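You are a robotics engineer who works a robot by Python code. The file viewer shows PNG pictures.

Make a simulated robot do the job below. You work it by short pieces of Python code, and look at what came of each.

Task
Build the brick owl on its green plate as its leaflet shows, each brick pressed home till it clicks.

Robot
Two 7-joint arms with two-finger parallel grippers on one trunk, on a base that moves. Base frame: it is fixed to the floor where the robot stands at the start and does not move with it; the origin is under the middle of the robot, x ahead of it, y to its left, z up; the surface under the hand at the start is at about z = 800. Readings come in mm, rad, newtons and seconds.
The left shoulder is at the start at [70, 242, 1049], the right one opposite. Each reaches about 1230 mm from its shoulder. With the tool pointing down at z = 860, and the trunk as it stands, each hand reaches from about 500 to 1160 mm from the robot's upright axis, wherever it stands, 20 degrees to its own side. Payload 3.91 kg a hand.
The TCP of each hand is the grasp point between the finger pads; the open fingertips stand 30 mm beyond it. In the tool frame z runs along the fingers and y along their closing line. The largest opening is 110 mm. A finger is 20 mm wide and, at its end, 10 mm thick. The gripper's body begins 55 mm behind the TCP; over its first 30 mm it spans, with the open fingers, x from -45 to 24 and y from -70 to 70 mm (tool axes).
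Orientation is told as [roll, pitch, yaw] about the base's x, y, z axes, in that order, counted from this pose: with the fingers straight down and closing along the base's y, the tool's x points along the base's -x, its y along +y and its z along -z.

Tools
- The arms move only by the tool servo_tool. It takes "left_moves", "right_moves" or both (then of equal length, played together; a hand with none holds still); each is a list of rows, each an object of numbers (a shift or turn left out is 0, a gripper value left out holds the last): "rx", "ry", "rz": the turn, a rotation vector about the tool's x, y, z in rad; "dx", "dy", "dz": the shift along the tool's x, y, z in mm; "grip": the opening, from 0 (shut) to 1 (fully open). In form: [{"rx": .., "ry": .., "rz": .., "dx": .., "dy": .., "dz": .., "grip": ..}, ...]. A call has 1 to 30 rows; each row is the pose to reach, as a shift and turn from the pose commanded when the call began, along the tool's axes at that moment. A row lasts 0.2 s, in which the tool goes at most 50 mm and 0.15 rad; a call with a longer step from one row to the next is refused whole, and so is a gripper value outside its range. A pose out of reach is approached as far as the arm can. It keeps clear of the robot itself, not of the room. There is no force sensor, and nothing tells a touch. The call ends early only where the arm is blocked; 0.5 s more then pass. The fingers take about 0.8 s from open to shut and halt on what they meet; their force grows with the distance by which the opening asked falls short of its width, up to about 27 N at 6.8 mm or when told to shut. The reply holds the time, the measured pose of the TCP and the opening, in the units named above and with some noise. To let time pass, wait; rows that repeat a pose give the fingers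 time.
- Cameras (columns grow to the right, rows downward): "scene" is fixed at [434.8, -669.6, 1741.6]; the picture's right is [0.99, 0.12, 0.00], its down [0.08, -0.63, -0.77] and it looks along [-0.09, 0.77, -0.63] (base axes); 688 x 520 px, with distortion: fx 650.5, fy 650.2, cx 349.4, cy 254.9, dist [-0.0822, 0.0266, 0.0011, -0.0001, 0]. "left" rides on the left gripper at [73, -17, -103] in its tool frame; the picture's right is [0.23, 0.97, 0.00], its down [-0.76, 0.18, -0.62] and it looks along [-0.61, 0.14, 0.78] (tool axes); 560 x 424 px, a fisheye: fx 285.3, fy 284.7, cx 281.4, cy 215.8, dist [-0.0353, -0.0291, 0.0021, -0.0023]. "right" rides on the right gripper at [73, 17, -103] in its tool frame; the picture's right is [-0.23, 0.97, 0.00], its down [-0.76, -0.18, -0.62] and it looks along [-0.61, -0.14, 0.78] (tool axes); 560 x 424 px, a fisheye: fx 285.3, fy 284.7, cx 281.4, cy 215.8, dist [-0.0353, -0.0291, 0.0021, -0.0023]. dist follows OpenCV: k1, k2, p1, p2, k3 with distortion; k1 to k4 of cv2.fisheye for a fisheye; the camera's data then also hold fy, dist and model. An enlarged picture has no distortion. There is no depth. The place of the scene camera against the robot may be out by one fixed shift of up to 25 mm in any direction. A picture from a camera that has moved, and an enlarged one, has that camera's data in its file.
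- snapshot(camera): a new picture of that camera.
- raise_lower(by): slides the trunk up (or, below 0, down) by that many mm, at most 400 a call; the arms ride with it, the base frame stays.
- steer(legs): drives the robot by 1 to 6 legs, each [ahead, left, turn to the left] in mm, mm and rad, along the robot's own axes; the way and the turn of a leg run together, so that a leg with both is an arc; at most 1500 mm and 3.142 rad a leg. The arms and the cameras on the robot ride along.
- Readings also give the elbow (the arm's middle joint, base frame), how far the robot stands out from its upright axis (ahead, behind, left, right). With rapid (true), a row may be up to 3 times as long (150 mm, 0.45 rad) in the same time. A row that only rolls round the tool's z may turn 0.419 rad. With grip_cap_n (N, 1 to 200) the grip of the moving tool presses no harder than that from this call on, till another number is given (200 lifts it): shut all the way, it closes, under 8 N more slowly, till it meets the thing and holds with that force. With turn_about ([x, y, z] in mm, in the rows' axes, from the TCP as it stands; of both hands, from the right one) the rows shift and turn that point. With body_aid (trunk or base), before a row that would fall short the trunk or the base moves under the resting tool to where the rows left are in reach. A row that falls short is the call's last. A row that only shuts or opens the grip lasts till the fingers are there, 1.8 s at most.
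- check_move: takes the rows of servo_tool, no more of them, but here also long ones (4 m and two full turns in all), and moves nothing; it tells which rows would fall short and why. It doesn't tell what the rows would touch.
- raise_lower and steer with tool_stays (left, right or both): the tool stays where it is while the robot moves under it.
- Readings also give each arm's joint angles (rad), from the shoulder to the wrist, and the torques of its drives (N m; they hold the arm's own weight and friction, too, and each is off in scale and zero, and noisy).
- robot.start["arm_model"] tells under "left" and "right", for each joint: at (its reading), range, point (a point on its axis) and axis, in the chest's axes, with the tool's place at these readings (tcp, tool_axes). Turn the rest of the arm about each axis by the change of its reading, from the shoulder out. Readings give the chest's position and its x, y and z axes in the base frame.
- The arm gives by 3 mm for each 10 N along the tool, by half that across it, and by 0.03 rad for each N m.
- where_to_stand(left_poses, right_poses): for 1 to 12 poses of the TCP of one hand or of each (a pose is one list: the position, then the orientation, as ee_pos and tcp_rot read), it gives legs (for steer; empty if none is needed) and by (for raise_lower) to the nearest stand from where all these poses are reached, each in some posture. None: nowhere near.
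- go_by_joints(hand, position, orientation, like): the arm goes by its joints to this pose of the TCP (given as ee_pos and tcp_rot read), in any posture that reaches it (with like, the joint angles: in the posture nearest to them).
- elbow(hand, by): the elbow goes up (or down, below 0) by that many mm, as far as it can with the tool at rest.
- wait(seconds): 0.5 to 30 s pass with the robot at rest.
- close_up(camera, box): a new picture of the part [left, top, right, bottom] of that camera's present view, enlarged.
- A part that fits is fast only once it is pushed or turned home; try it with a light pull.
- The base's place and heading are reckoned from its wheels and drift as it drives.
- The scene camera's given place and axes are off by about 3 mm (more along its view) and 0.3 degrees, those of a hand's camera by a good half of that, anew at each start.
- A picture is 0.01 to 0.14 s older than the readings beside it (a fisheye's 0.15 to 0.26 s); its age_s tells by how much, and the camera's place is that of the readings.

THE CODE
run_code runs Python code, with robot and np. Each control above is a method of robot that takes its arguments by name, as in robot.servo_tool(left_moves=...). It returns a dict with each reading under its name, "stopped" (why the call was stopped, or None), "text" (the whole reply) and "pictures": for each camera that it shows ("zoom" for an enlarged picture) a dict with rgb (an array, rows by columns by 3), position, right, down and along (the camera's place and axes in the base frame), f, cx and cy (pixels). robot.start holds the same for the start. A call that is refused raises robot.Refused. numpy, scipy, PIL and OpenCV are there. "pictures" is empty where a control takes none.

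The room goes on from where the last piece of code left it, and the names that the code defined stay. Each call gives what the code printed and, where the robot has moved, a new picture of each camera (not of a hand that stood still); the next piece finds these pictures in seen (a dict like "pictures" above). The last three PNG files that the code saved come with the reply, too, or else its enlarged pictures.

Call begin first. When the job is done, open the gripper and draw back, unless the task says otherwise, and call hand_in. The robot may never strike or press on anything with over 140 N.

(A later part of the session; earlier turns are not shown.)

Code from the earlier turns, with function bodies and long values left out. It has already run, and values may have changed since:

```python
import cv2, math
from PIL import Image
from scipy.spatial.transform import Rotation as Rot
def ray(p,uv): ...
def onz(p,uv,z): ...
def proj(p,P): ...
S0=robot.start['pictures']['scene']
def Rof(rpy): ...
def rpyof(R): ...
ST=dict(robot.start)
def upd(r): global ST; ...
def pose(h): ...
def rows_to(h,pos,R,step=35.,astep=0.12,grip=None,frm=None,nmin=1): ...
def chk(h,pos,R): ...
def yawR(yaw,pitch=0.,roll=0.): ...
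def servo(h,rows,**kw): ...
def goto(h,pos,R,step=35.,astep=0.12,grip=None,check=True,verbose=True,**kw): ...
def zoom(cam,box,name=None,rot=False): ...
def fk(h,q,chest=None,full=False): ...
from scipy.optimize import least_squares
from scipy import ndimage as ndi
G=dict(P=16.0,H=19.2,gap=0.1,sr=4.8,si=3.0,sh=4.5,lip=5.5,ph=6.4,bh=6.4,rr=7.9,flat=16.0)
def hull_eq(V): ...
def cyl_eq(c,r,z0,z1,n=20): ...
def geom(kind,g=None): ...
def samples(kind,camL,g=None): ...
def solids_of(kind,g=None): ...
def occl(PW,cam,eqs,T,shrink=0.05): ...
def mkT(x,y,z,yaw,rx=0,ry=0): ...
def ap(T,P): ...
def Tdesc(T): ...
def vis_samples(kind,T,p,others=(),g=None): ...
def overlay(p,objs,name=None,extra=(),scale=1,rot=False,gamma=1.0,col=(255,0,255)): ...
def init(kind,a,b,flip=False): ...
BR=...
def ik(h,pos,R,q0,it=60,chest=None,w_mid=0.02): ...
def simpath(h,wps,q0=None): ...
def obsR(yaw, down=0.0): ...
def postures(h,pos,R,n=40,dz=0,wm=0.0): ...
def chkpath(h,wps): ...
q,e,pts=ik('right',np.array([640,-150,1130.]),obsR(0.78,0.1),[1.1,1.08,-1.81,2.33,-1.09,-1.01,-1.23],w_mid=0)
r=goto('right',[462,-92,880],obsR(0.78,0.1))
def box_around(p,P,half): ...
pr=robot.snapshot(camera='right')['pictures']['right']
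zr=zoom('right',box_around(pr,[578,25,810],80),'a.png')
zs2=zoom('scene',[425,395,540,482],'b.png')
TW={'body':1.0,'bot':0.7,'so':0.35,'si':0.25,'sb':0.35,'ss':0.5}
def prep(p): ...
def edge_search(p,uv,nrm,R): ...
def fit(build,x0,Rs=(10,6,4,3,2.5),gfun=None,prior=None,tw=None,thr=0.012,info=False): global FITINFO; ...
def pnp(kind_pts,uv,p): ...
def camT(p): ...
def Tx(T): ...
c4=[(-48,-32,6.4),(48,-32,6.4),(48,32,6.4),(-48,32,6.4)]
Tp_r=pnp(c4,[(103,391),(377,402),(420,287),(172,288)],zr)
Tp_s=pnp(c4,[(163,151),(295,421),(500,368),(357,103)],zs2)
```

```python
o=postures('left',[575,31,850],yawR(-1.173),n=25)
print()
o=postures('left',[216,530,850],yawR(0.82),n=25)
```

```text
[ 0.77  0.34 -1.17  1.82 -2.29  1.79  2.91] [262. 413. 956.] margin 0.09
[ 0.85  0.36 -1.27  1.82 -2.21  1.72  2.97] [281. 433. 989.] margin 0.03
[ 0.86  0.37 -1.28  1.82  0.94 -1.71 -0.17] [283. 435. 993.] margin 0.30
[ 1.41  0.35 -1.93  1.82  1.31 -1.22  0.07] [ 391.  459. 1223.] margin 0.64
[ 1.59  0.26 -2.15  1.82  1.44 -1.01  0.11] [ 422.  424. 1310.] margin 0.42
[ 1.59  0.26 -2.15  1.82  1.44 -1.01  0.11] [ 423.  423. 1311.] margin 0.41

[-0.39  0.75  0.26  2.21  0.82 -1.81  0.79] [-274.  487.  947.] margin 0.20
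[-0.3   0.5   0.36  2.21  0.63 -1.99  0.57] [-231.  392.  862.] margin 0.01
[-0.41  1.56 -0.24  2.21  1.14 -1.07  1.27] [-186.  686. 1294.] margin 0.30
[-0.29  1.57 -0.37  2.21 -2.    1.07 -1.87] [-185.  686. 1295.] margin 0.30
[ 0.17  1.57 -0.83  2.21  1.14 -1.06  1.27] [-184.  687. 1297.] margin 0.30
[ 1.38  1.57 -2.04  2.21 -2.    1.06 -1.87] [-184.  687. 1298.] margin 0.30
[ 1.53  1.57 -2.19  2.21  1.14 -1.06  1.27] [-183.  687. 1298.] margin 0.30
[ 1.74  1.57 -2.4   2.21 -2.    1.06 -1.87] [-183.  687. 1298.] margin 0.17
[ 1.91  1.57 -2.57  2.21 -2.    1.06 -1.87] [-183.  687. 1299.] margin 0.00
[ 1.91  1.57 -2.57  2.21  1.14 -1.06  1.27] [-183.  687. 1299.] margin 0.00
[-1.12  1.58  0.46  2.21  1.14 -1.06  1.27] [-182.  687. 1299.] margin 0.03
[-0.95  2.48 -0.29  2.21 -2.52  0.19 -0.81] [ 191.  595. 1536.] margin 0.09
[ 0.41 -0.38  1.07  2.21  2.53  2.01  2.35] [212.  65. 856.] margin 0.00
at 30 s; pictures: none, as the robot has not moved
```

```python
def gbj(h,pos,R,like):
    q,e,pts=ik(h,np.array(pos,float),R,like,w_mid=0)
    r=upd(robot.go_by_joints(hand=h,position=[float(a) for a in pos],orientation=[float(a) for a in rpyof(R)],like=[float(a) for a in q]))
    print(r['stopped'],pose(h)[0],r[h+'_tcp_rot'],r[h+'_joint angles'],r[h+'_elbow']); return r
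r=goto('left',[250,480,1120],yawR(0.3))
print(ST['left_joint angles'],ST['left_elbow'])
r=gbj('left',[520,150,1050],yawR(-1.0),[1.3,0.6,-1.6,2.0,1.2,-1.4,0])
chkpath('left',[([216,520,980],yawR(0.82)),([216,520,840],yawR(0.82)),([216,520,980],yawR(0.82)),([578,22,980],yawR(-1.17)),([578,22,840],yawR(-1.17))])
```

```text
left at [ 248.1  478.4 1119. ] [0.0, 0.004, 0.301] err [-1.9 -1.6 -1. ] w 110.1
[-0.918, 1.48, 0.939, 2.44, 1.548, -1.625, 0.796] [-212.3, 679.0, 1285.6]
None [ 520.2  150.9 1051.3] [-0.003, 0.001, -1.002] [1.37, 0.679, -1.496, 2.14, 1.407, -1.609, 0.148] [274.5, 589.2, 1231.0]
every row is in reach
at 42 s; pictures: scene, left
```

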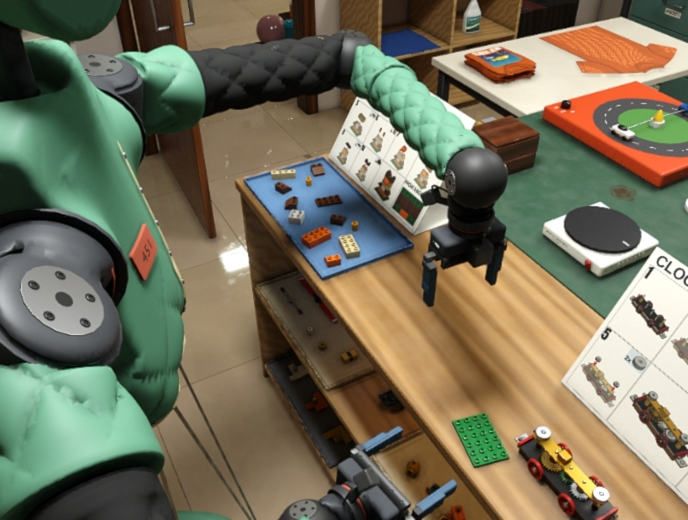

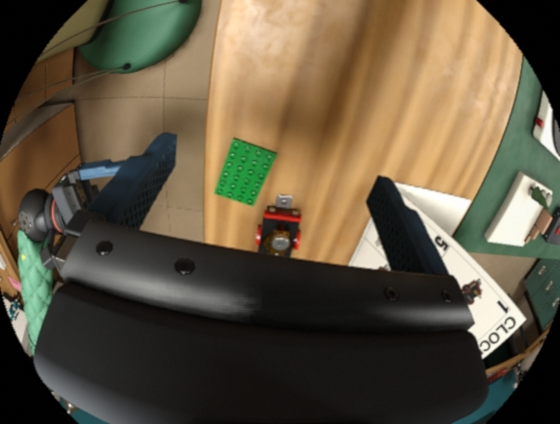

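```python
def HT(h):
    p,R=pose(h); T=np.eye(4); T[:3,:3]=R; T[:3,3]=p; return T
LASTP={}
def shot(cam,P,size,name=None,rot=False,minhalf=47):
    """close-up around the world point(s) P with a margin of size mm"""
    if cam=='scene': p=S0
    else:
        T=HT(cam)@CAMN[cam]; p=dict(robot.start['pictures'][cam]); p.update(position=T[:3,3],right=T[:3,0],down=T[:3,1],along=T[:3,2])
    P=np.array(P,float).reshape(-1,3)
    C=np.concatenate([P+size*d for d in(np.array(p['right']),-np.array(p['right']),np.array(p['down']),-np.array(p['down']))])
    u=proj(p,C); lo,hi=u.min(0),u.max(0); h,w=p['rgb'].shape[:2]
    lo=np.maximum(lo,0); hi=np.minimum(hi,[w,h])
    z=zoom(cam,[lo[0],lo[1],hi[0],hi[1]],name,rot)
    if cam!='scene': z['hand']=HT(cam)
    return z
def startT(h):
    T=np.eye(4); T[:3,:3]=Rof(robot.start[h+'_tcp_rot']); T[:3,3]=robot.start[h+'_ee_pos']; return T
CAMN={h:np.linalg.inv(startT(h))@camT(robot.start['pictures'][h]) for h in('left','right')}
print(CAMN['left'])
PL=mkT(574.6,31.5,790,np.radians(-67.25))
CAL=[]
for pos,yaw,pit in(([560,70,960],-1.17,0),([570,45,900],-1.17,0),([575,31,865],-1.17,0),([565,40,930],-0.4,0),([550,31,930],0.3,0),([575,55,930],-1.9,0),([560,75,920],-1.17,-0.3)):
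    goto('left',pos,yawR(yaw,pit)); upd(robot.wait(seconds=0.8))
    z=shot('left',ap(PL,c4),8); CAL.append(z)
    x=fit(lambda x:[(z,[('base',mkT(*x))],[])],Tx(PL),Rs=(25,15,10,6,4,3),info=True); print(Tdesc(mkT(*x)),z['f'],ST['left_elbow']); z['x']=x
    print((np.linalg.inv(z['hand'])@camT(z))[:3,3])
im=[overlay(z,[('base',mkT(*z['x']))]) for z in CAL]
Image.fromarray(np.vstack([np.hstack(im[:3]),np.hstack(im[3:6])])).save('a.png')
```

```text
[[   0.23   -0.76   -0.61   72.48]
 [   0.97    0.18    0.14  -18.78]
 [   0.     -0.62    0.78 -105.56]
 [   0.      0.      0.      1.  ]]
left at [560.2  68.1 959.4] [0.001, 0.0, -1.17] err [ 0.2 -1.9 -0.6] w 110.1
n 949 med 1.05 px inl 0.49
[574.69 28.80 785.59] yaw -68.92 tilt -9.43 -9.18 deg 1276.1 [334.5, 521.3, 1179.7]
[  70.48  -16.42 -103.68]
left at [571.4  44.3 899.1] [0.002, 0.007, -1.171] err [ 1.4 -0.7 -0.9] w 110.1
n 1575 med 0.61 px inl 0.70
[569.35 36.07 800.70] yaw -67.18 tilt -0.64 0.24 deg 970.8 [348.9, 498.2, 1150.0]
[  71.53  -16.36 -105.21]
left at [575.   30.1 865.8] [-0.003, 0.0, -1.161] err [ 0.  -0.9  0.8] w 110.1
n 1165 med 1.08 px inl 0.48
[574.69 31.70 786.14] yaw -67.41 tilt 0.77 -0.34 deg 790.0 [349.5, 479.0, 1126.6]
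[  73.26  -16.59 -103.65]
left at [565.2  41.4 929.8] [0.002, 0.002, -0.401] err [ 0.2  1.4 -0.2] w 110.1
n 1666 med 1.08 px inl 0.47
[571.02 35.20 797.02] yaw -66.98 tilt 4.58 0.92 deg 931.5 [340.6, 492.6, 1130.2]
[  71.53  -17.29 -104.52]
left at [549.9  31.2 928.8] [-0.001, 0.004, 0.306] err [-0.1  0.2 -1.2] w 110.1
n 1107 med 0.77 px inl 0.57
[579.64 30.20 785.01] yaw -72.30 tilt 15.87 -18.19 deg 1098.4 [325.0, 486.1, 1092.1]
[  72.72  -17.53 -105.25]
left at [575.4  55.1 930.1] [0.005, -0.001, -1.903] err [0.4 0.1 0.1] w 110.1
n 926 med 0.78 px inl 0.57
[572.95 24.30 781.90] yaw -66.77 tilt -3.68 -4.43 deg 1044.6 [351.0, 502.6, 1186.7]
[  72.66  -16.22 -102.83]
left at [559.3  76.2 918.9] [0.0, -0.299, -1.172] err [-0.7  1.2 -1.1] w 110.1
n 1145 med 0.98 px inl 0.51
[573.40 28.40 787.60] yaw -68.14 tilt 1.92 -4.16 deg 1139.5 [272.8, 555.0, 1130.5]
[  70.28  -17.57 -103.7 ]
at 60 s; pictures: scene, left, a.png
```

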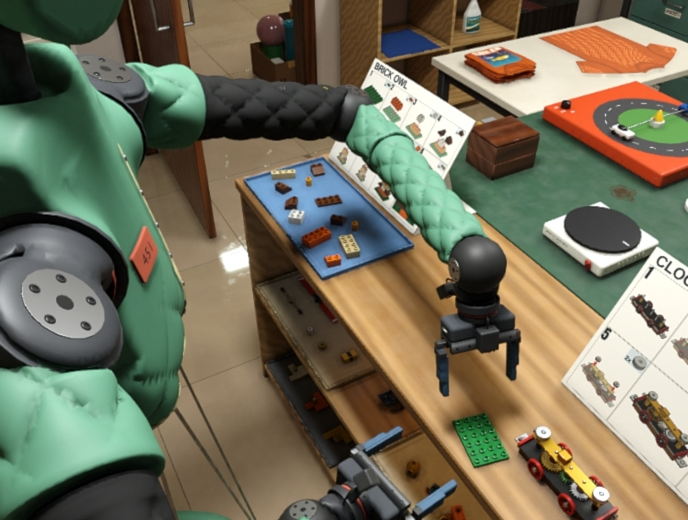

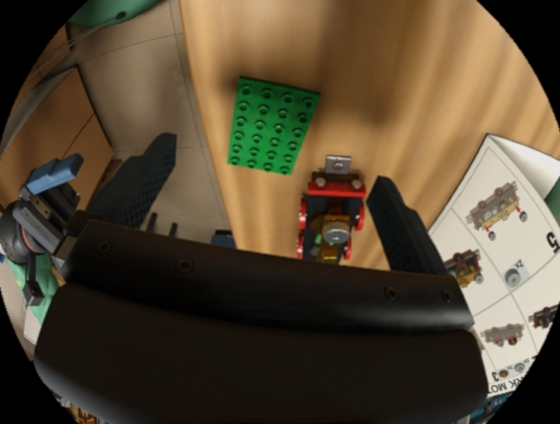

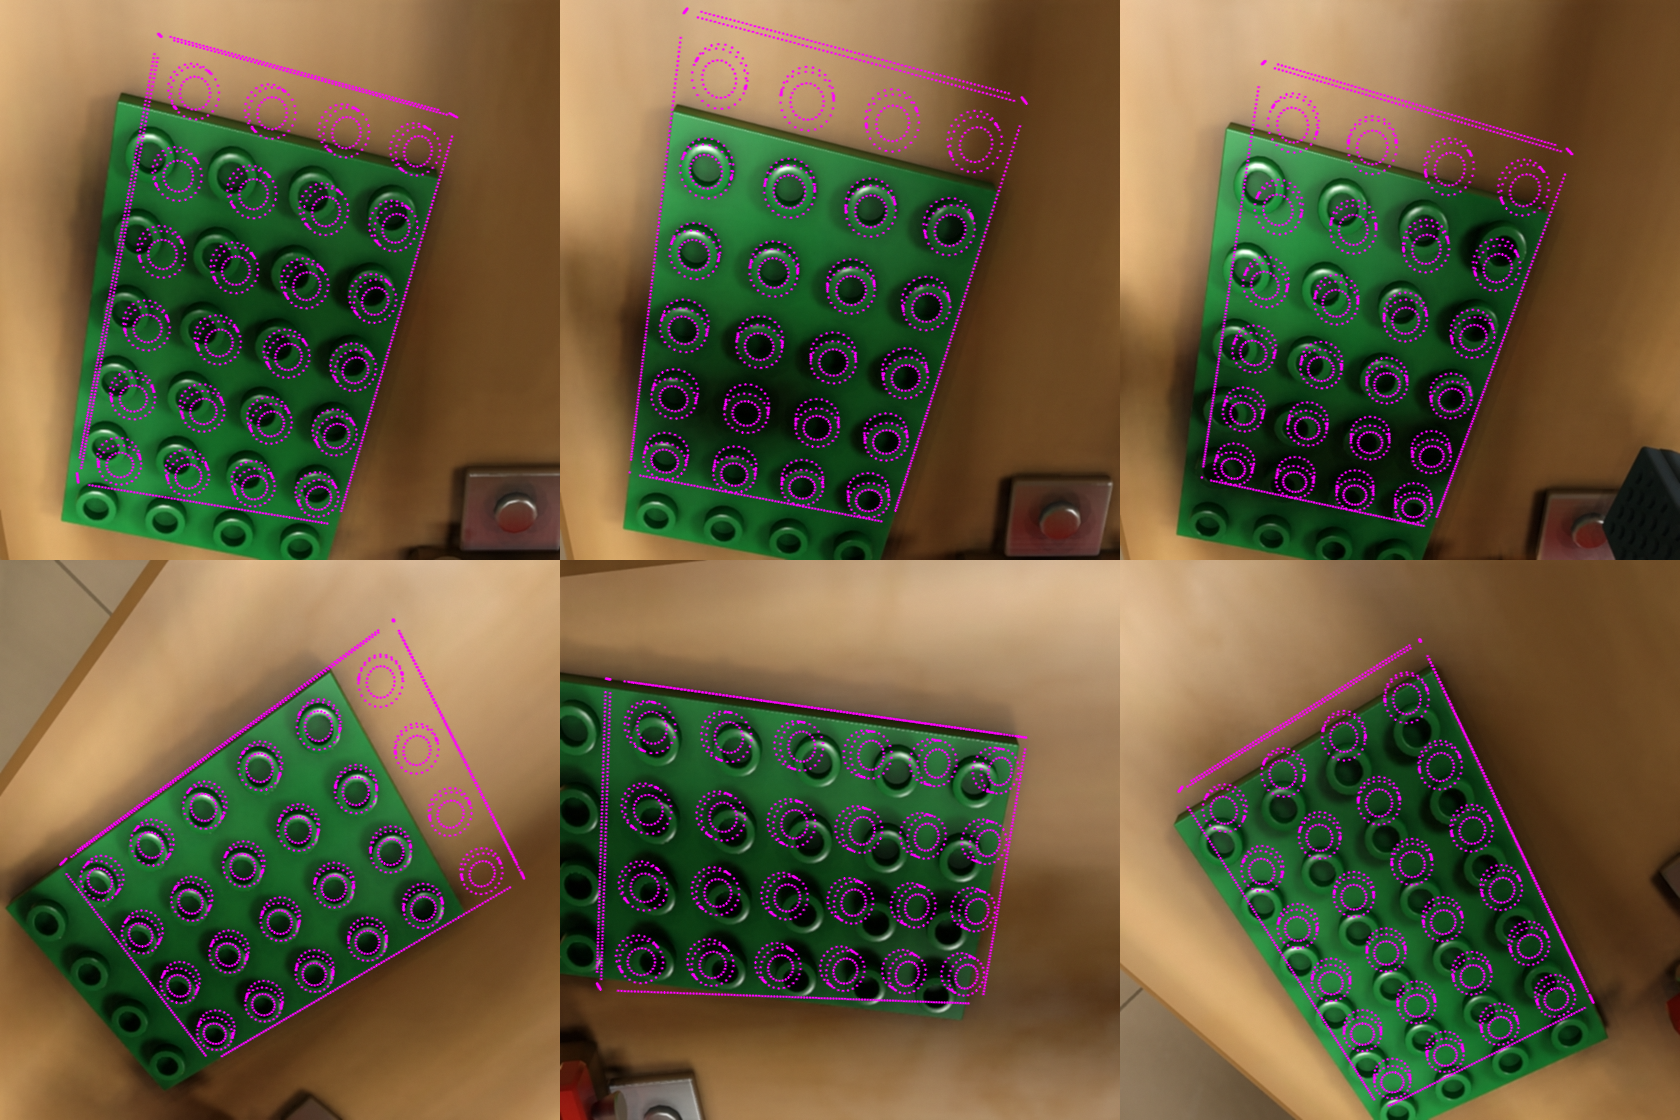

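```python
def gradmaps(p,sig=1.5):
    F=prep(p); gx=[cv2.Sobel(cv2.GaussianBlur(f,(0,0),sig),cv2.CV_32F,1,0)/8 for f in F]; gy=[cv2.Sobel(cv2.GaussianBlur(f,(0,0),sig),cv2.CV_32F,0,1)/8 for f in F]
    return sum(a*a for a in gx),sum(a*b for a,b in zip(gx,gy)),sum(b*b for b in gy)
def coarse(p,objs,ex=(),rad=20,step=1.0,yaws=(0,),dzs=(0,),sig=2.5,plane=True):
    """search a common horizontal shift (and yaw about the first object)"""
    xx,xy,yy=gradmaps(p,sig); Ws=[];Ts=[];ws=[]
    for oi,(k,T) in enumerate(objs):
        L,tn,tag,ok=vis_samples(k,T,p,[o for j,o in enumerate(objs) if j!=oi]+list(ex))
        w=np.array([TW[t] for t in tag]); Ws.append(ap(T,L[ok])); Ts.append(tn[ok]@T[:3,:3].T); ws.append(w[ok]**2)
    W=np.concatenate(Ws);Tn=np.concatenate(Ts);w=np.concatenate(ws)
    sel=np.random.default_rng(0).permutation(len(W))[:700]; W,Tn,w=W[sel],Tn[sel],w[sel]
    c=objs[0][1][:3,3]; best=(-1,None); g=np.arange(-rad,rad+1e-6,step); D=np.array([(a,b,0) for a in g for b in g]); h,wd=xx.shape
    C=camT(p)
    for dz in dzs:
      for a in yaws:
        Rz=Rot.from_euler('z',a).as_matrix(); W2=(W-c)@Rz.T+c+[0,0,dz]
        t=proj(p,W2+0.05*Tn@Rz.T)-proj(p,W2); t/=np.linalg.norm(t,axis=1,keepdims=True); nx,ny=t[:,1],-t[:,0]
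        Q=((W2[None]+D[:,None])-C[:3,3])@C[:3,:3]
        u=np.round(Q[...,0]/Q[...,2]*p['f']+p['cx']).astype(int); v=np.round(Q[...,1]/Q[...,2]*p['f']+p['cy']).astype(int)
        ins=(u>=0)&(u<wd)&(v>=0)&(v<h); u=np.clip(u,0,wd-1); v=np.clip(v,0,h-1)
        e=np.sqrt(np.maximum(0,xx[v,u]*nx*nx+2*xy[v,u]*nx*ny+yy[v,u]*ny*ny))
        sc=(np.sqrt(np.minimum(e,0.03))*ins*w).sum(1)/w.sum(); i=sc.argmax()
        if sc[i]>best[0]:
            M=np.eye(4); M[:3,:3]=Rz; M[:3,3]=c-Rz@c+D[i]+[0,0,dz]; best=(sc[i],M)
    return best[1]
for z in CAL:
    M=coarse(z,[('base',PL)],rad=22,step=0.8)
    x=fit(lambda x:[(z,[('base',mkT(*x))],[])],Tx(M@PL),Rs=(12,8,6,4,3),info=True); print(Tdesc(mkT(*x))); z['x']=x
im=[overlay(z,[('base',mkT(*z['x']))]) for z in CAL]
Image.fromarray(np.vstack([np.hstack(im[:3]),np.hstack(im[3:6])])).save('a.png')
```

```text
n 2064 med 0.52 px inl 0.73
[575.05 21.23 798.87] yaw -67.24 tilt -0.42 -0.21 deg
n 1675 med 0.99 px inl 0.50
[575.52 19.47 792.91] yaw -67.22 tilt -0.95 0.82 deg
n 1707 med 0.95 px inl 0.52
[574.52 20.16 791.04] yaw -67.43 tilt -2.70 1.96 deg
n 2262 med 0.53 px inl 0.73
[576.84 19.92 799.56] yaw -67.32 tilt -0.31 -0.57 deg
n 2016 med 0.54 px inl 0.70
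[578.08 20.60 799.34] yaw -67.17 tilt -0.17 -0.02 deg
n 2188 med 0.66 px inl 0.72
[574.75 23.54 799.03] yaw -67.07 tilt -0.69 0.13 deg
n 1517 med 0.97 px inl 0.51
[575.06 15.51 790.13] yaw -67.35 tilt -0.71 0.70 deg
at 60 s; pictures: a.png
```

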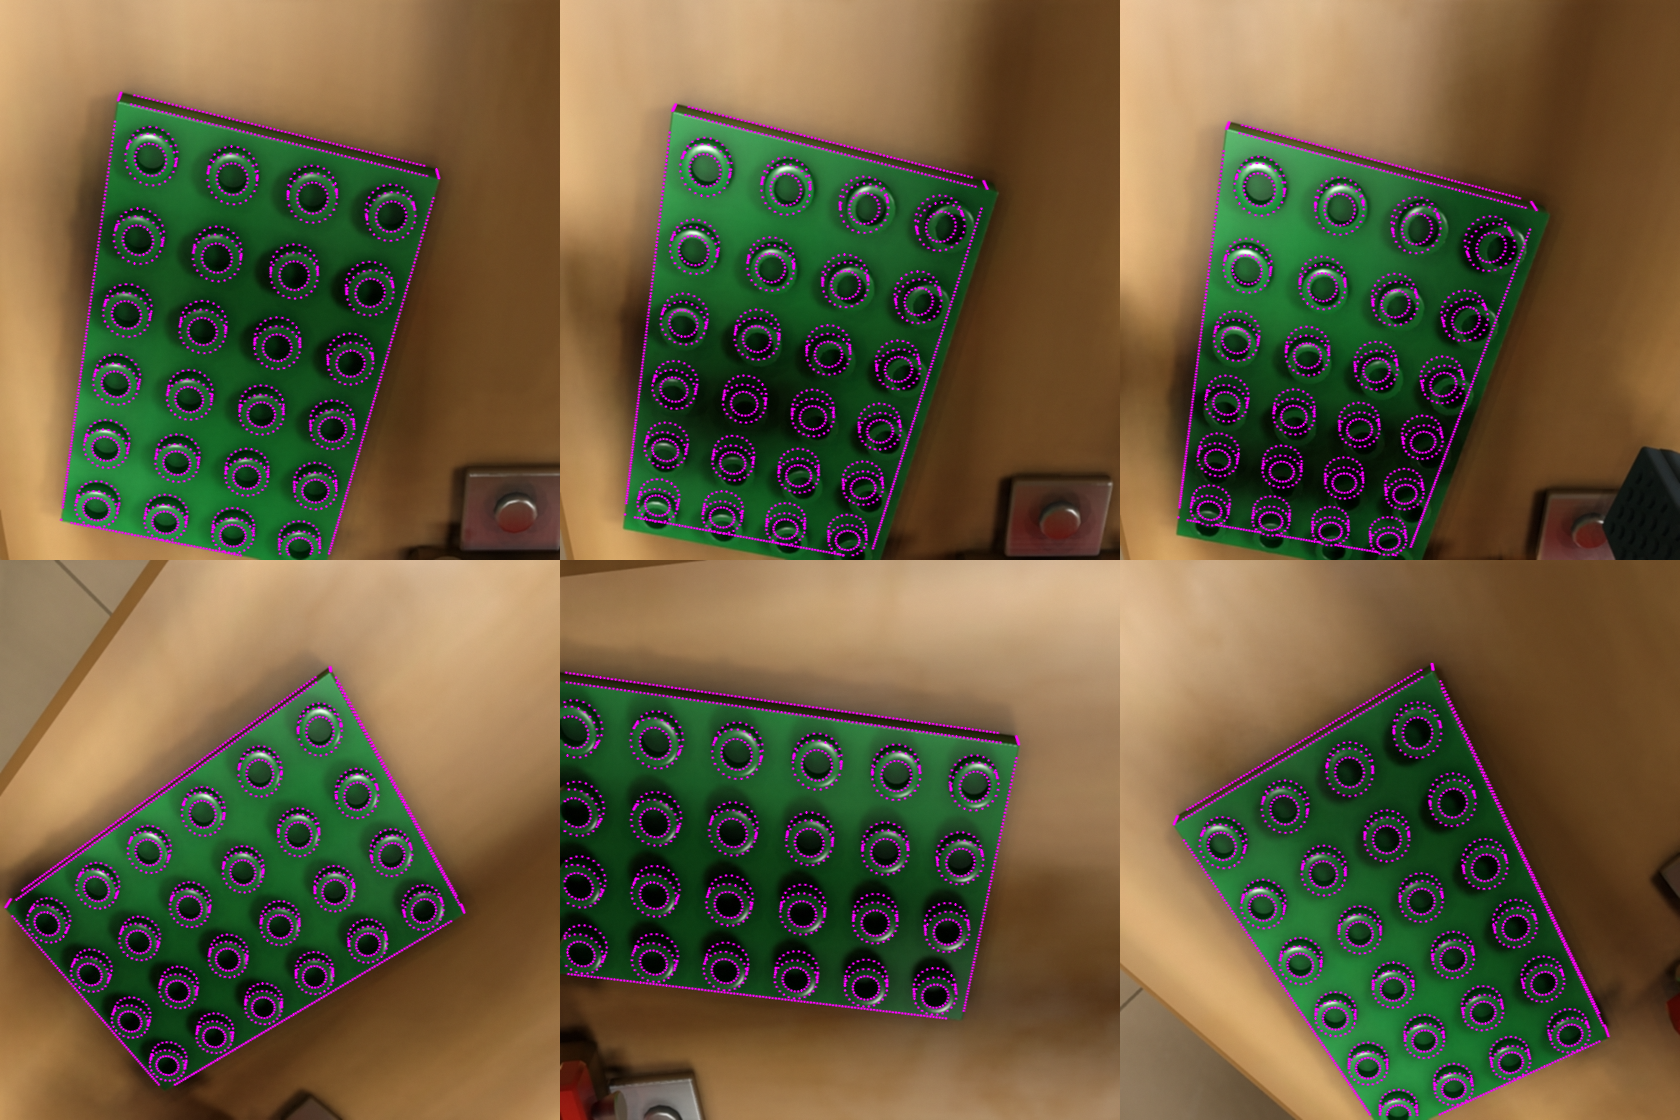

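```python
PL=mkT(576,21,799.3,np.radians(-67.25))
for z in CAL:
    M=coarse(z,[('base',PL)],rad=6,step=0.6)
    x=fit(lambda x:[(z,[('base',mkT(*x))],[])],Tx(M@PL),Rs=(12,8,6,4,3),info=True); print(Tdesc(mkT(*x))); z['x']=x
    print('    via hand reading:',Tdesc(z['hand']@CAMN['left']@np.linalg.inv(camT(z))@mkT(*x)))
for cam in('left','right'):
  for i in range(3):
    upd(robot.wait(seconds=0.5))
    z=shot(cam,ap(PL,c4),10)
    M=coarse(z,[('base',PL)],rad=8,step=0.7)
    x=fit(lambda x:[(z,[('base',mkT(*x))],[])],Tx(M@PL),Rs=(12,8,6,4,3),info=True); print(cam,Tdesc(mkT(*x)),z['position'],pose(cam)[0],z['age_s'])
overlay(z,[('base',mkT(*x))],'a.png');
```

```text
n 2057 med 0.51 px inl 0.74
[575.05 21.23 798.87] yaw -67.23 tilt -0.40 -0.22 deg
    via hand reading: [571.98 21.74 800.90] yaw -67.23 tilt -0.46 -0.29 deg
n 2034 med 0.54 px inl 0.76
[575.67 21.17 800.50] yaw -67.14 tilt -0.35 -0.10 deg
    via hand reading: [572.97 21.21 800.81] yaw -67.13 tilt -0.37 -0.07 deg
n 2006 med 0.55 px inl 0.75
[575.01 21.62 799.31] yaw -67.13 tilt -0.50 0.01 deg
    via hand reading: [572.74 20.03 801.08] yaw -67.13 tilt -0.67 0.09 deg
n 2255 med 0.50 px inl 0.77
[576.84 19.89 799.61] yaw -67.26 tilt -0.32 -0.37 deg
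    via hand reading: [575.71 19.05 800.73] yaw -67.12 tilt -0.26 -0.40 deg
n 2016 med 0.55 px inl 0.71
[578.07 20.58 799.39] yaw -67.16 tilt -0.20 -0.01 deg
    via hand reading: [578.53 19.34 799.63] yaw -66.94 tilt -0.25 -0.10 deg
n 2188 med 0.60 px inl 0.71
[574.72 23.48 798.91] yaw -67.08 tilt -0.68 0.07 deg
    via hand reading: [572.55 24.05 801.66] yaw -67.08 tilt -0.61 0.02 deg
n 1946 med 0.65 px inl 0.65
[574.32 19.91 798.85] yaw -67.23 tilt -0.29 -0.26 deg
    via hand reading: [572.08 21.85 799.99] yaw -67.21 tilt -0.33 -0.26 deg
n 2006 med 0.63 px inl 0.65
left [574.34 19.84 798.72] yaw -67.22 tilt -0.30 -0.25 deg [505.4 159.4 997.1] [559.4  76.  918.8] 0.164
n 1998 med 0.65 px inl 0.64
left [574.34 19.86 798.72] yaw -67.21 tilt -0.29 -0.25 deg [505.4 159.4 997.1] [559.4  76.  918.8] 0.172
n 2001 med 0.65 px inl 0.64
left [574.33 19.87 798.74] yaw -67.22 tilt -0.31 -0.24 deg [505.4 159.4 997.1] [559.4  76.  918.8] 0.181
n 2122 med 0.83 px inl 0.57
right [579.84 26.84 796.97] yaw -67.16 tilt -0.06 0.00 deg [ 406.3 -174.   962.4] [462.1 -94.  880.7] 0.214
n 2118 med 0.82 px inl 0.57
right [579.86 26.85 796.96] yaw -67.16 tilt -0.05 0.00 deg [ 406.3 -174.   962.4] [462.  -93.9 880.7] 0.222
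n 2122 med 0.81 px inl 0.57
right [579.85 26.83 796.96] yaw -67.17 tilt -0.06 -0.00 deg [ 406.3 -174.   962.4] [462.  -94.  880.7] 0.231
at 63 s; pictures: scene, a.png
```

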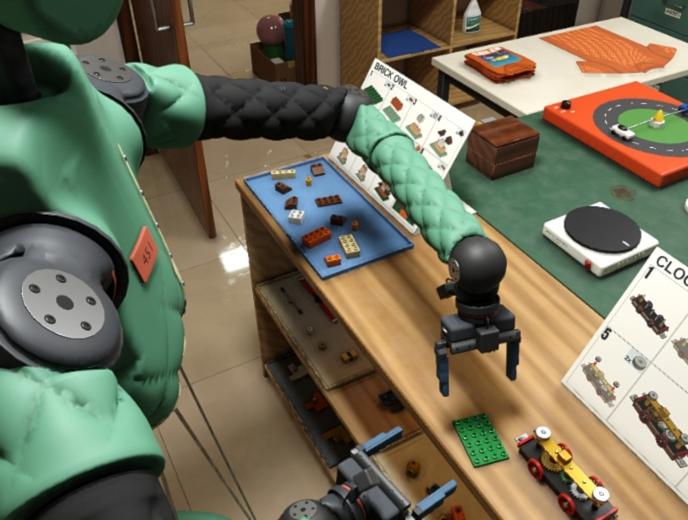

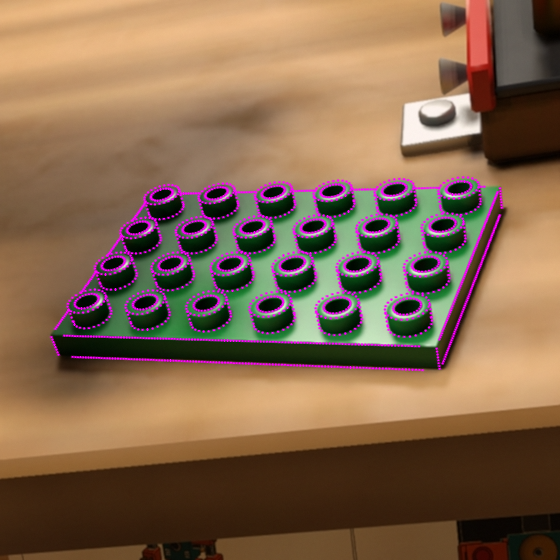

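```python
import inspect,time
G['ch']=0.7
_geom0=geom
def geom(kind,g=None):
    g=g or G; m=_geom0(kind,g)
    m['circ']=[(c,r,z-(g['ch'] if t=='so' else 0),t) for c,r,z,t in m['circ']]
    m['cyls']=[(c,r,z0,z1-(g['ch'] if z0>0 else 0)) for c,r,z0,z1 in m['cyls']]
    return m
zr2=z; zr2['x']=x; zs2['x']=np.array([578.95,7.71,794.92,np.radians(-67.32),0,0])
V=[CAL[1],CAL[3],CAL[6],zr2,zs2]
keys=['gap','sr','si','sh','bh','ch']
gf=lambda x:dict(G,**dict(zip(keys,x[:len(keys)])))
t=time.time()
x=fit(lambda x:[(p,[('base',mkT(*x[len(keys)+6*i:len(keys)+6*i+6]))],[]) for i,p in enumerate(V)],np.r_[[G[k] for k in keys],np.concatenate([p['x'] for p in V])],Rs=(4,3,2.5),gfun=gf,info=True)
print(gf(x),time.time()-t)
for i in range(len(V)): print(Tdesc(mkT(*x[len(keys)+6*i:len(keys)+6*i+6])))
for tg in TW: 
    r=FITINFO['r'][FITINFO['tags']==tg]; print(tg,len(r),np.median(np.abs(r)))
```

```text
n 10626 med 0.23 px inl 0.93
{'P': 16.0, 'H': 19.2, 'gap': np.float64(0.31620305287193606), 'sr': np.float64(4.5693031823646475), 'si': np.float64(2.8692532184534545), 'sh': np.float64(4.250819052062521), 'lip': 5.5, 'ph': 6.4, 'bh': np.float64(5.982994532823626), 'rr': 7.9, 'flat': 16.0, 'ch': np.float64(0.10637431062743087)} 40.29204034805298
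[575.37 21.67 802.08] yaw -67.17 tilt -0.46 0.11 deg
[576.33 20.09 801.34] yaw -67.21 tilt -0.28 -0.15 deg
[573.84 20.87 800.59] yaw -67.24 tilt -0.29 -0.08 deg
[578.67 25.46 798.48] yaw -67.28 tilt 0.01 -0.13 deg
[577.96 2.97 801.87] yaw -67.39 tilt 0.02 -0.26 deg
body 1896 0.12226656891019128
bot 752 0.14080985403211732
so 2608 0.2529928834941396
si 2838 0.24304854437223286
sb 1582 0.3528875057775135
ss 950 0.5594364095911984
at 63 s; pictures: none, as the robot has not moved
```

```python
G.update(gap=0.3,sr=4.6,si=2.87,sh=4.3,bh=6.05,ch=0.15)
for z in CAL:
    z['x']=fit(lambda x:[(z,[('base',mkT(*x))],[])],z['x'],Rs=(6,4,3,2.5),info=True); z['Tc']=np.linalg.inv(camT(z))@mkT(*z['x']); print(Tdesc(mkT(*z['x'])))
def d6(v):
    T=np.eye(4); T[:3,:3]=Rot.from_rotvec(v[3:6]).as_matrix(); T[:3,3]=v[:3]; return T
NOM=np.eye(4); NOM[:3,3]=[73,-17,-103]
NOM[:3,:3]=Rot.from_matrix(np.array([(np.linalg.inv(z['hand'])@camT(z))[:3,:3] for z in CAL])).mean().as_matrix()
for mode in('cam','hand'):
  for fs in(0,1):
    def res(v):
        out=[]; Pt=mkT(*v[6:12])
        for z in CAL:
            Tc=z['Tc'].copy(); Tc[:3,3]*=1+v[12]*fs
            H=z['hand'] if mode=='hand' else camT(z)@np.linalg.inv(NOM)
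            E=np.linalg.inv(Pt)@H@d6(v[:6])@NOM@Tc
            out+=list(E[:3,3])+list(Rot.from_matrix(E[:3,:3]).as_rotvec()*200)
        return np.r_[out,v[:3]/4,v[3:6]*50,v[12]]
    s=least_squares(res,np.r_[np.zeros(6),Tx(PL),0]); print(mode,'mount',s.x[:3],np.degrees(s.x[3:6]),Tdesc(mkT(*s.x[6:12])),'scale',s.x[12]); print(s.fun[:42].reshape(7,6))
```

```text
n 2060 med 0.20 px inl 0.95
[574.70 21.86 800.68] yaw -67.23 tilt -0.41 0.01 deg
n 2035 med 0.26 px inl 0.93
[575.39 21.63 801.93] yaw -67.16 tilt -0.45 0.09 deg
n 2019 med 0.28 px inl 0.92
[574.76 22.01 800.60] yaw -67.15 tilt -0.47 0.19 deg
n 2250 med 0.21 px inl 0.91
[576.36 20.07 801.19] yaw -67.22 tilt -0.30 -0.16 deg
n 2011 med 0.20 px inl 0.92
[577.65 20.48 800.71] yaw -67.21 tilt 0.03 -0.17 deg
n 2187 med 0.23 px inl 0.91
[574.68 23.96 800.28] yaw -67.06 tilt -0.26 0.17 deg
n 1948 med 0.25 px inl 0.94
[573.89 20.78 800.41] yaw -67.24 tilt -0.29 -0.09 deg
cam mount [-0.11  1.97 -0.99] [-0.3   0.06  0.04] [577.07 22.74 801.76] yaw -67.21 tilt -0.07 0.10 deg scale 0.0
[[-0.16  0.26 -0.16 -0.11 -0.12 -0.19]
 [ 0.38  0.51  1.12 -0.27  0.18  0.02]
 [-0.21 -0.09 -0.2  -0.32  0.55  0.05]
 [ 0.33  0.21  0.34 -0.15 -0.01 -0.16]
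 [-0.33 -0.1  -0.17  0.28  0.16 -0.14]
 [-0.3   0.26 -0.46  0.27 -0.29  0.37]
 [ 0.28 -1.04 -0.46  0.29 -0.46  0.05]]
cam mount [-0.44  2.03 -0.57] [-0.3   0.05  0.04] [577.05 22.80 802.21] yaw -67.21 tilt -0.07 0.09 deg scale -0.0038921629860831806
[[-0.22  0.26 -0.   -0.11 -0.12 -0.19]
 [ 0.42  0.51  1.04 -0.27  0.18  0.02]
 [-0.12 -0.09 -0.41 -0.32  0.55  0.05]
 [ 0.35  0.22  0.37 -0.14 -0.01 -0.16]
 [-0.32 -0.14 -0.14  0.29  0.16 -0.14]
 [-0.3   0.26 -0.42  0.27 -0.29  0.37]
 [ 0.19 -1.03 -0.45  0.29 -0.47  0.05]]
hand mount [-0.27  2.03  1.38] [-0.27 -0.02 -0.05] [576.47 23.41 798.23] yaw -67.12 tilt -0.09 0.01 deg scale 0.0
[[-1.08 -0.19  0.54 -0.24 -0.37 -0.39]
 [-0.08  0.21  0.07 -0.25  0.32 -0.14]
 [ 0.97 -0.65  0.17 -0.85  0.82 -0.14]
 [ 0.09  0.38  0.1   0.32 -0.02  0.11]
 [-0.03  0.15 -1.3   0.44  0.08  0.46]
 [ 0.33  0.29  0.95  0.39 -0.39  0.18]
 [-0.22 -0.19 -0.52  0.19 -0.45 -0.09]]
hand mount [0.42 1.92 0.52] [-0.27 -0.02 -0.04] [576.51 23.27 797.29] yaw -67.13 tilt -0.09 0.02 deg scale 0.00811900525556494
[[-0.94 -0.19  0.22 -0.24 -0.36 -0.39]
 [-0.16  0.19  0.23 -0.25  0.33 -0.14]
 [ 0.79 -0.65  0.61 -0.85  0.83 -0.14]
 [ 0.04  0.34  0.02  0.31 -0.02  0.11]
 [-0.04  0.22 -1.38  0.43  0.07  0.46]
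 [ 0.35  0.3   0.86  0.41 -0.39  0.18]
 [-0.03 -0.21 -0.56  0.2  -0.45 -0.09]]
at 63 s; pictures: none, as the robot has not moved
```

```python
MOUNT=d6([-0.2,2.0,0,np.radians(-0.29),np.radians(0.02),0])@NOM
def setcam(p,T):
    p.update(position=T[:3,3].copy(),right=T[:3,0].copy(),down=T[:3,1].copy(),along=T[:3,2].copy())
_shot=shot
def shot(cam,P,size,name=None,rot=False):
    z=_shot(cam,P,size,name,rot)
    if cam=='left':
        Hc=camT(z)@np.linalg.inv(NOM); Hh=z['hand']; H=np.eye(4); H[:3,3]=(Hc[:3,3]+Hh[:3,3])/2
        H[:3,:3]=Rot.from_matrix([Hc[:3,:3],Hh[:3,:3]]).mean().as_matrix()
        z['H']=H; setcam(z,H@MOUNT)
    return z
CAMN['left']=MOUNT
def settle(s=0.7): return upd(robot.wait(seconds=s))
def grip(h,w,**kw):
    r=servo(h,[dict(grip=float(w/110.))],**kw); return r
PL=mkT(576.7,23.0,800,np.radians(-67.2))
goto('left',[576.7,23,870],yawR(np.radians(-67.2)),grip=40/110.); settle(1.0)
H=HT('left'); print(ST['left_grip_width'])
zf=shot('left',ap(H,[[0,0,20]]),55)
zg=shot('right',ap(H,[[0,0,20]]),60)
def fbox(w,s): return np.array([(x,s*y,z) for x in(-10,10) for y in(w/2,w/2+10) for z in(-30,30)],float)
def drawbox(im,p,V,col=(255,0,255),sc=1):
    u=(proj(p,V)+0.5)*sc-0.5
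    for i in range(8):
        for b in(1,2,4):
            if not i&b: cv2.line(im,tuple(np.round(u[i]).astype(int).tolist()),tuple(np.round(u[i|b]).astype(int).tolist()),col,1,cv2.LINE_AA)
for p,n,HH in((zf,'a.png',zf['H']),(zg,'b.png',H)):
    im=overlay(p,[],scale=2,gamma=0.6)
    for s in(-1,1): drawbox(im,p,ap(HH,fbox(ST['left_grip_width'],s)),sc=2)
    Image.fromarray(im).save(n)
```

```text
left at [577.2  21.8 869. ] [0.001, 0.006, -1.176] err [ 0.5 -1.2 -1. ] w 40.2
40.2
at 65 s; pictures: scene, left, a.png, b.png
```

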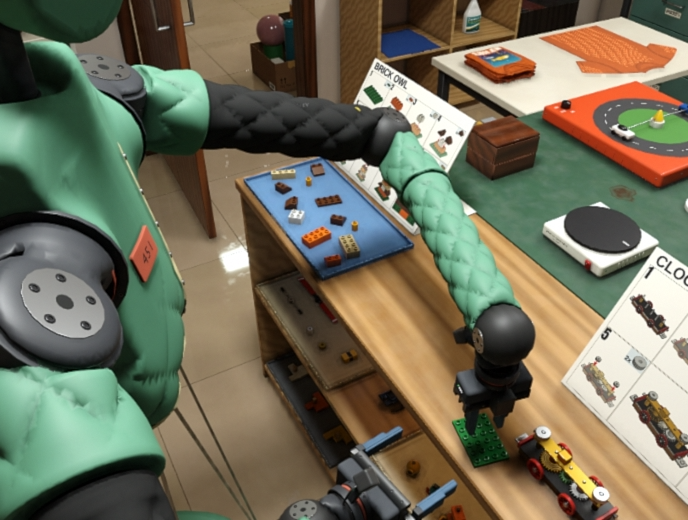

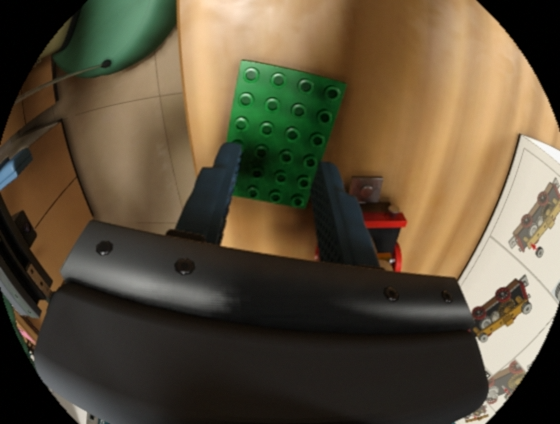

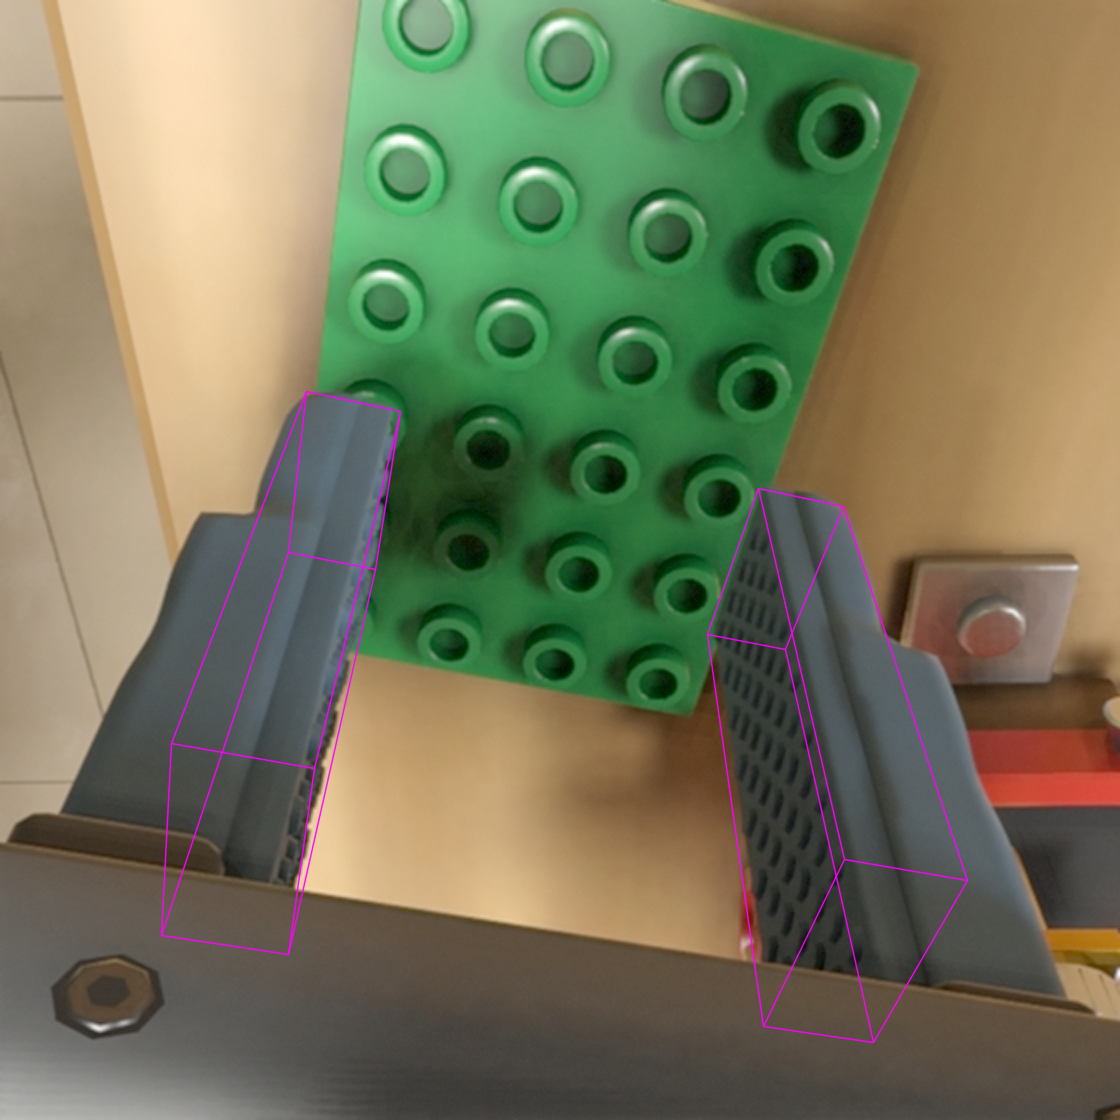

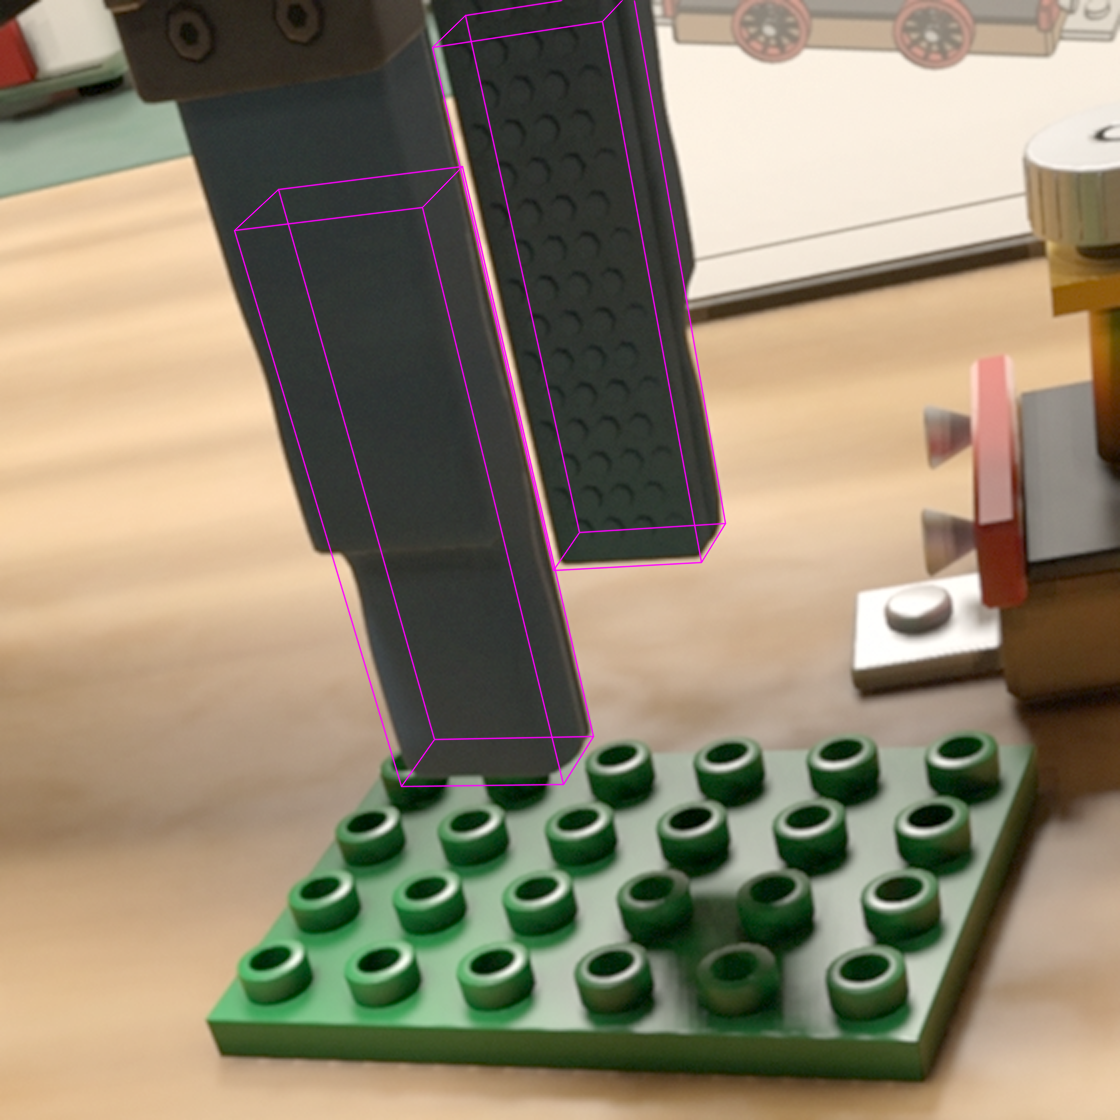

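```python
def fingers(H,w):
    e=[]
    for s in(-1,1):
        e.append(hull_eq(np.array([(x,s*y,z) for x in(-10.8,10.8) for y in(w/2-0.3,w/2+13) for z in(-10,30.6)],float)))
        e.append(hull_eq(np.array([(x,s*y,z) for x in(-13.5,13.5) for y in(w/2+2,w/2+22) for z in(-60,5)],float)))
    e.append(hull_eq(np.array([(x,y,z) for x in(-45,25) for y in(-70,70) for z in(-75,-54)],float)))
    return (e,H)
for k,v in BR.items(): v[1][:3,3]+=[-1,19.5,-1]
goto('left',[540,110,980],yawR(-1.0))
goto('left',[360,400,990],yawR(0.0),grip=1.0); print(ST['left_joint angles'],ST['left_elbow'])
goto('left',[235,520,940],yawR(0.8)); print(ST['left_joint angles'],ST['left_elbow']); settle()
def locate(name,rad=10,yaws=np.radians([-9,-6,-3,0,3,6,9]),zfix=None,size=14,out=None):
    k,T=BR[name]; m=geom(k); V=m['solids'][0] if m['solids'] else np.array([(x,y,z) for x in(-8,8) for y in(-8,8) for z in(0,23)])
    z=shot('left',ap(T,V),size); ex=[fingers(z['H'],ST['left_grip_width'])]+[tuple(v) for n,v in BR.items() if n!=name and np.linalg.norm(v[1][:3,3]-T[:3,3])<70]
    M=coarse(z,[(k,T)],ex,rad=rad,step=0.7,yaws=yaws if k!='round' else (0,)); x0=Tx(M@T)
    if k=='round': x=fit(lambda x:[(z,[(k,mkT(*x,0))],ex)],x0[:3],Rs=(12,8,5,3,2.5),prior=lambda x:[(x[2]-x0[2])*2]); x=np.r_[x,0]
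    else: x=fit(lambda x:[(z,[(k,mkT(*x))],ex)],x0[:4],Rs=(14,9,6,4,3,2.5),prior=lambda x:[(x[2]-x0[2])*1])
    T=mkT(*x); print(name,Tdesc(T),'med %.2f inl %.2f'%(FITINFO['med'],FITINFO['inl']),'f',z['f'])
    BR[name][1]=T; z['ov']=overlay(z,[(k,T)],out,extra=ex,gamma=0.7); return z
def montage(ims,name,nc=3):
    h=max(i.shape[0] for i in ims); w=max(i.shape[1] for i in ims); nr=(len(ims)+nc-1)//nc; nc=min(nc,len(ims))
    M=np.zeros((h*nr,w*nc,3),np.uint8)
    for j,i in enumerate(ims): M[j//nc*h:j//nc*h+i.shape[0],j%nc*w:j%nc*w+i.shape[1]]=i
    Image.fromarray(M).save(name)
ZZ={n:locate(n) for n in('o24','t24','wh','sD','y2')}
montage([z['ov'] for z in ZZ.values()],'a.png')
```

```text
left at [540.5 110.5 980.4] [-0.004, -0.006, -0.992] err [0.5 0.5 0.4] w 40.2
left at [360.5 400.8 991.3] [-0.002, -0.002, -0.003] err [0.5 0.8 1.3] w 110.0
[1.171, 1.295, -1.438, 2.32, 1.314, -1.456, 0.73] [-41.1, 702.6, 1250.0]
left at [234.7 519.8 941. ] [0.006, 0.002, 0.802] err [-0.3 -0.2  1. ] w 110.0
[1.012, 1.628, -1.47, 2.316, 1.269, -1.222, 1.243] [-205.0, 682.2, 1315.3]
o24 [212.79 534.71 804.15] yaw 46.72 tilt 0.00 0.00 deg med 0.27 inl 0.94 f 1177.6
t24 [292.89 509.37 804.00] yaw -65.24 tilt 0.00 0.00 deg med 0.25 inl 0.89 f 1207.8
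wh [151.21 609.12 804.73] yaw -7.25 tilt 0.00 0.00 deg med 0.43 inl 0.76 f 1735.5
sD [252.99 616.83 803.61] yaw 78.19 tilt 0.00 0.00 deg med 0.37 inl 0.80 f 2089.0
y2 [297.72 590.70 800.95] yaw 0.00 tilt 0.00 0.00 deg med 0.93 inl 0.53 f 2089.0
at 73 s; pictures: scene, left, a.png
```

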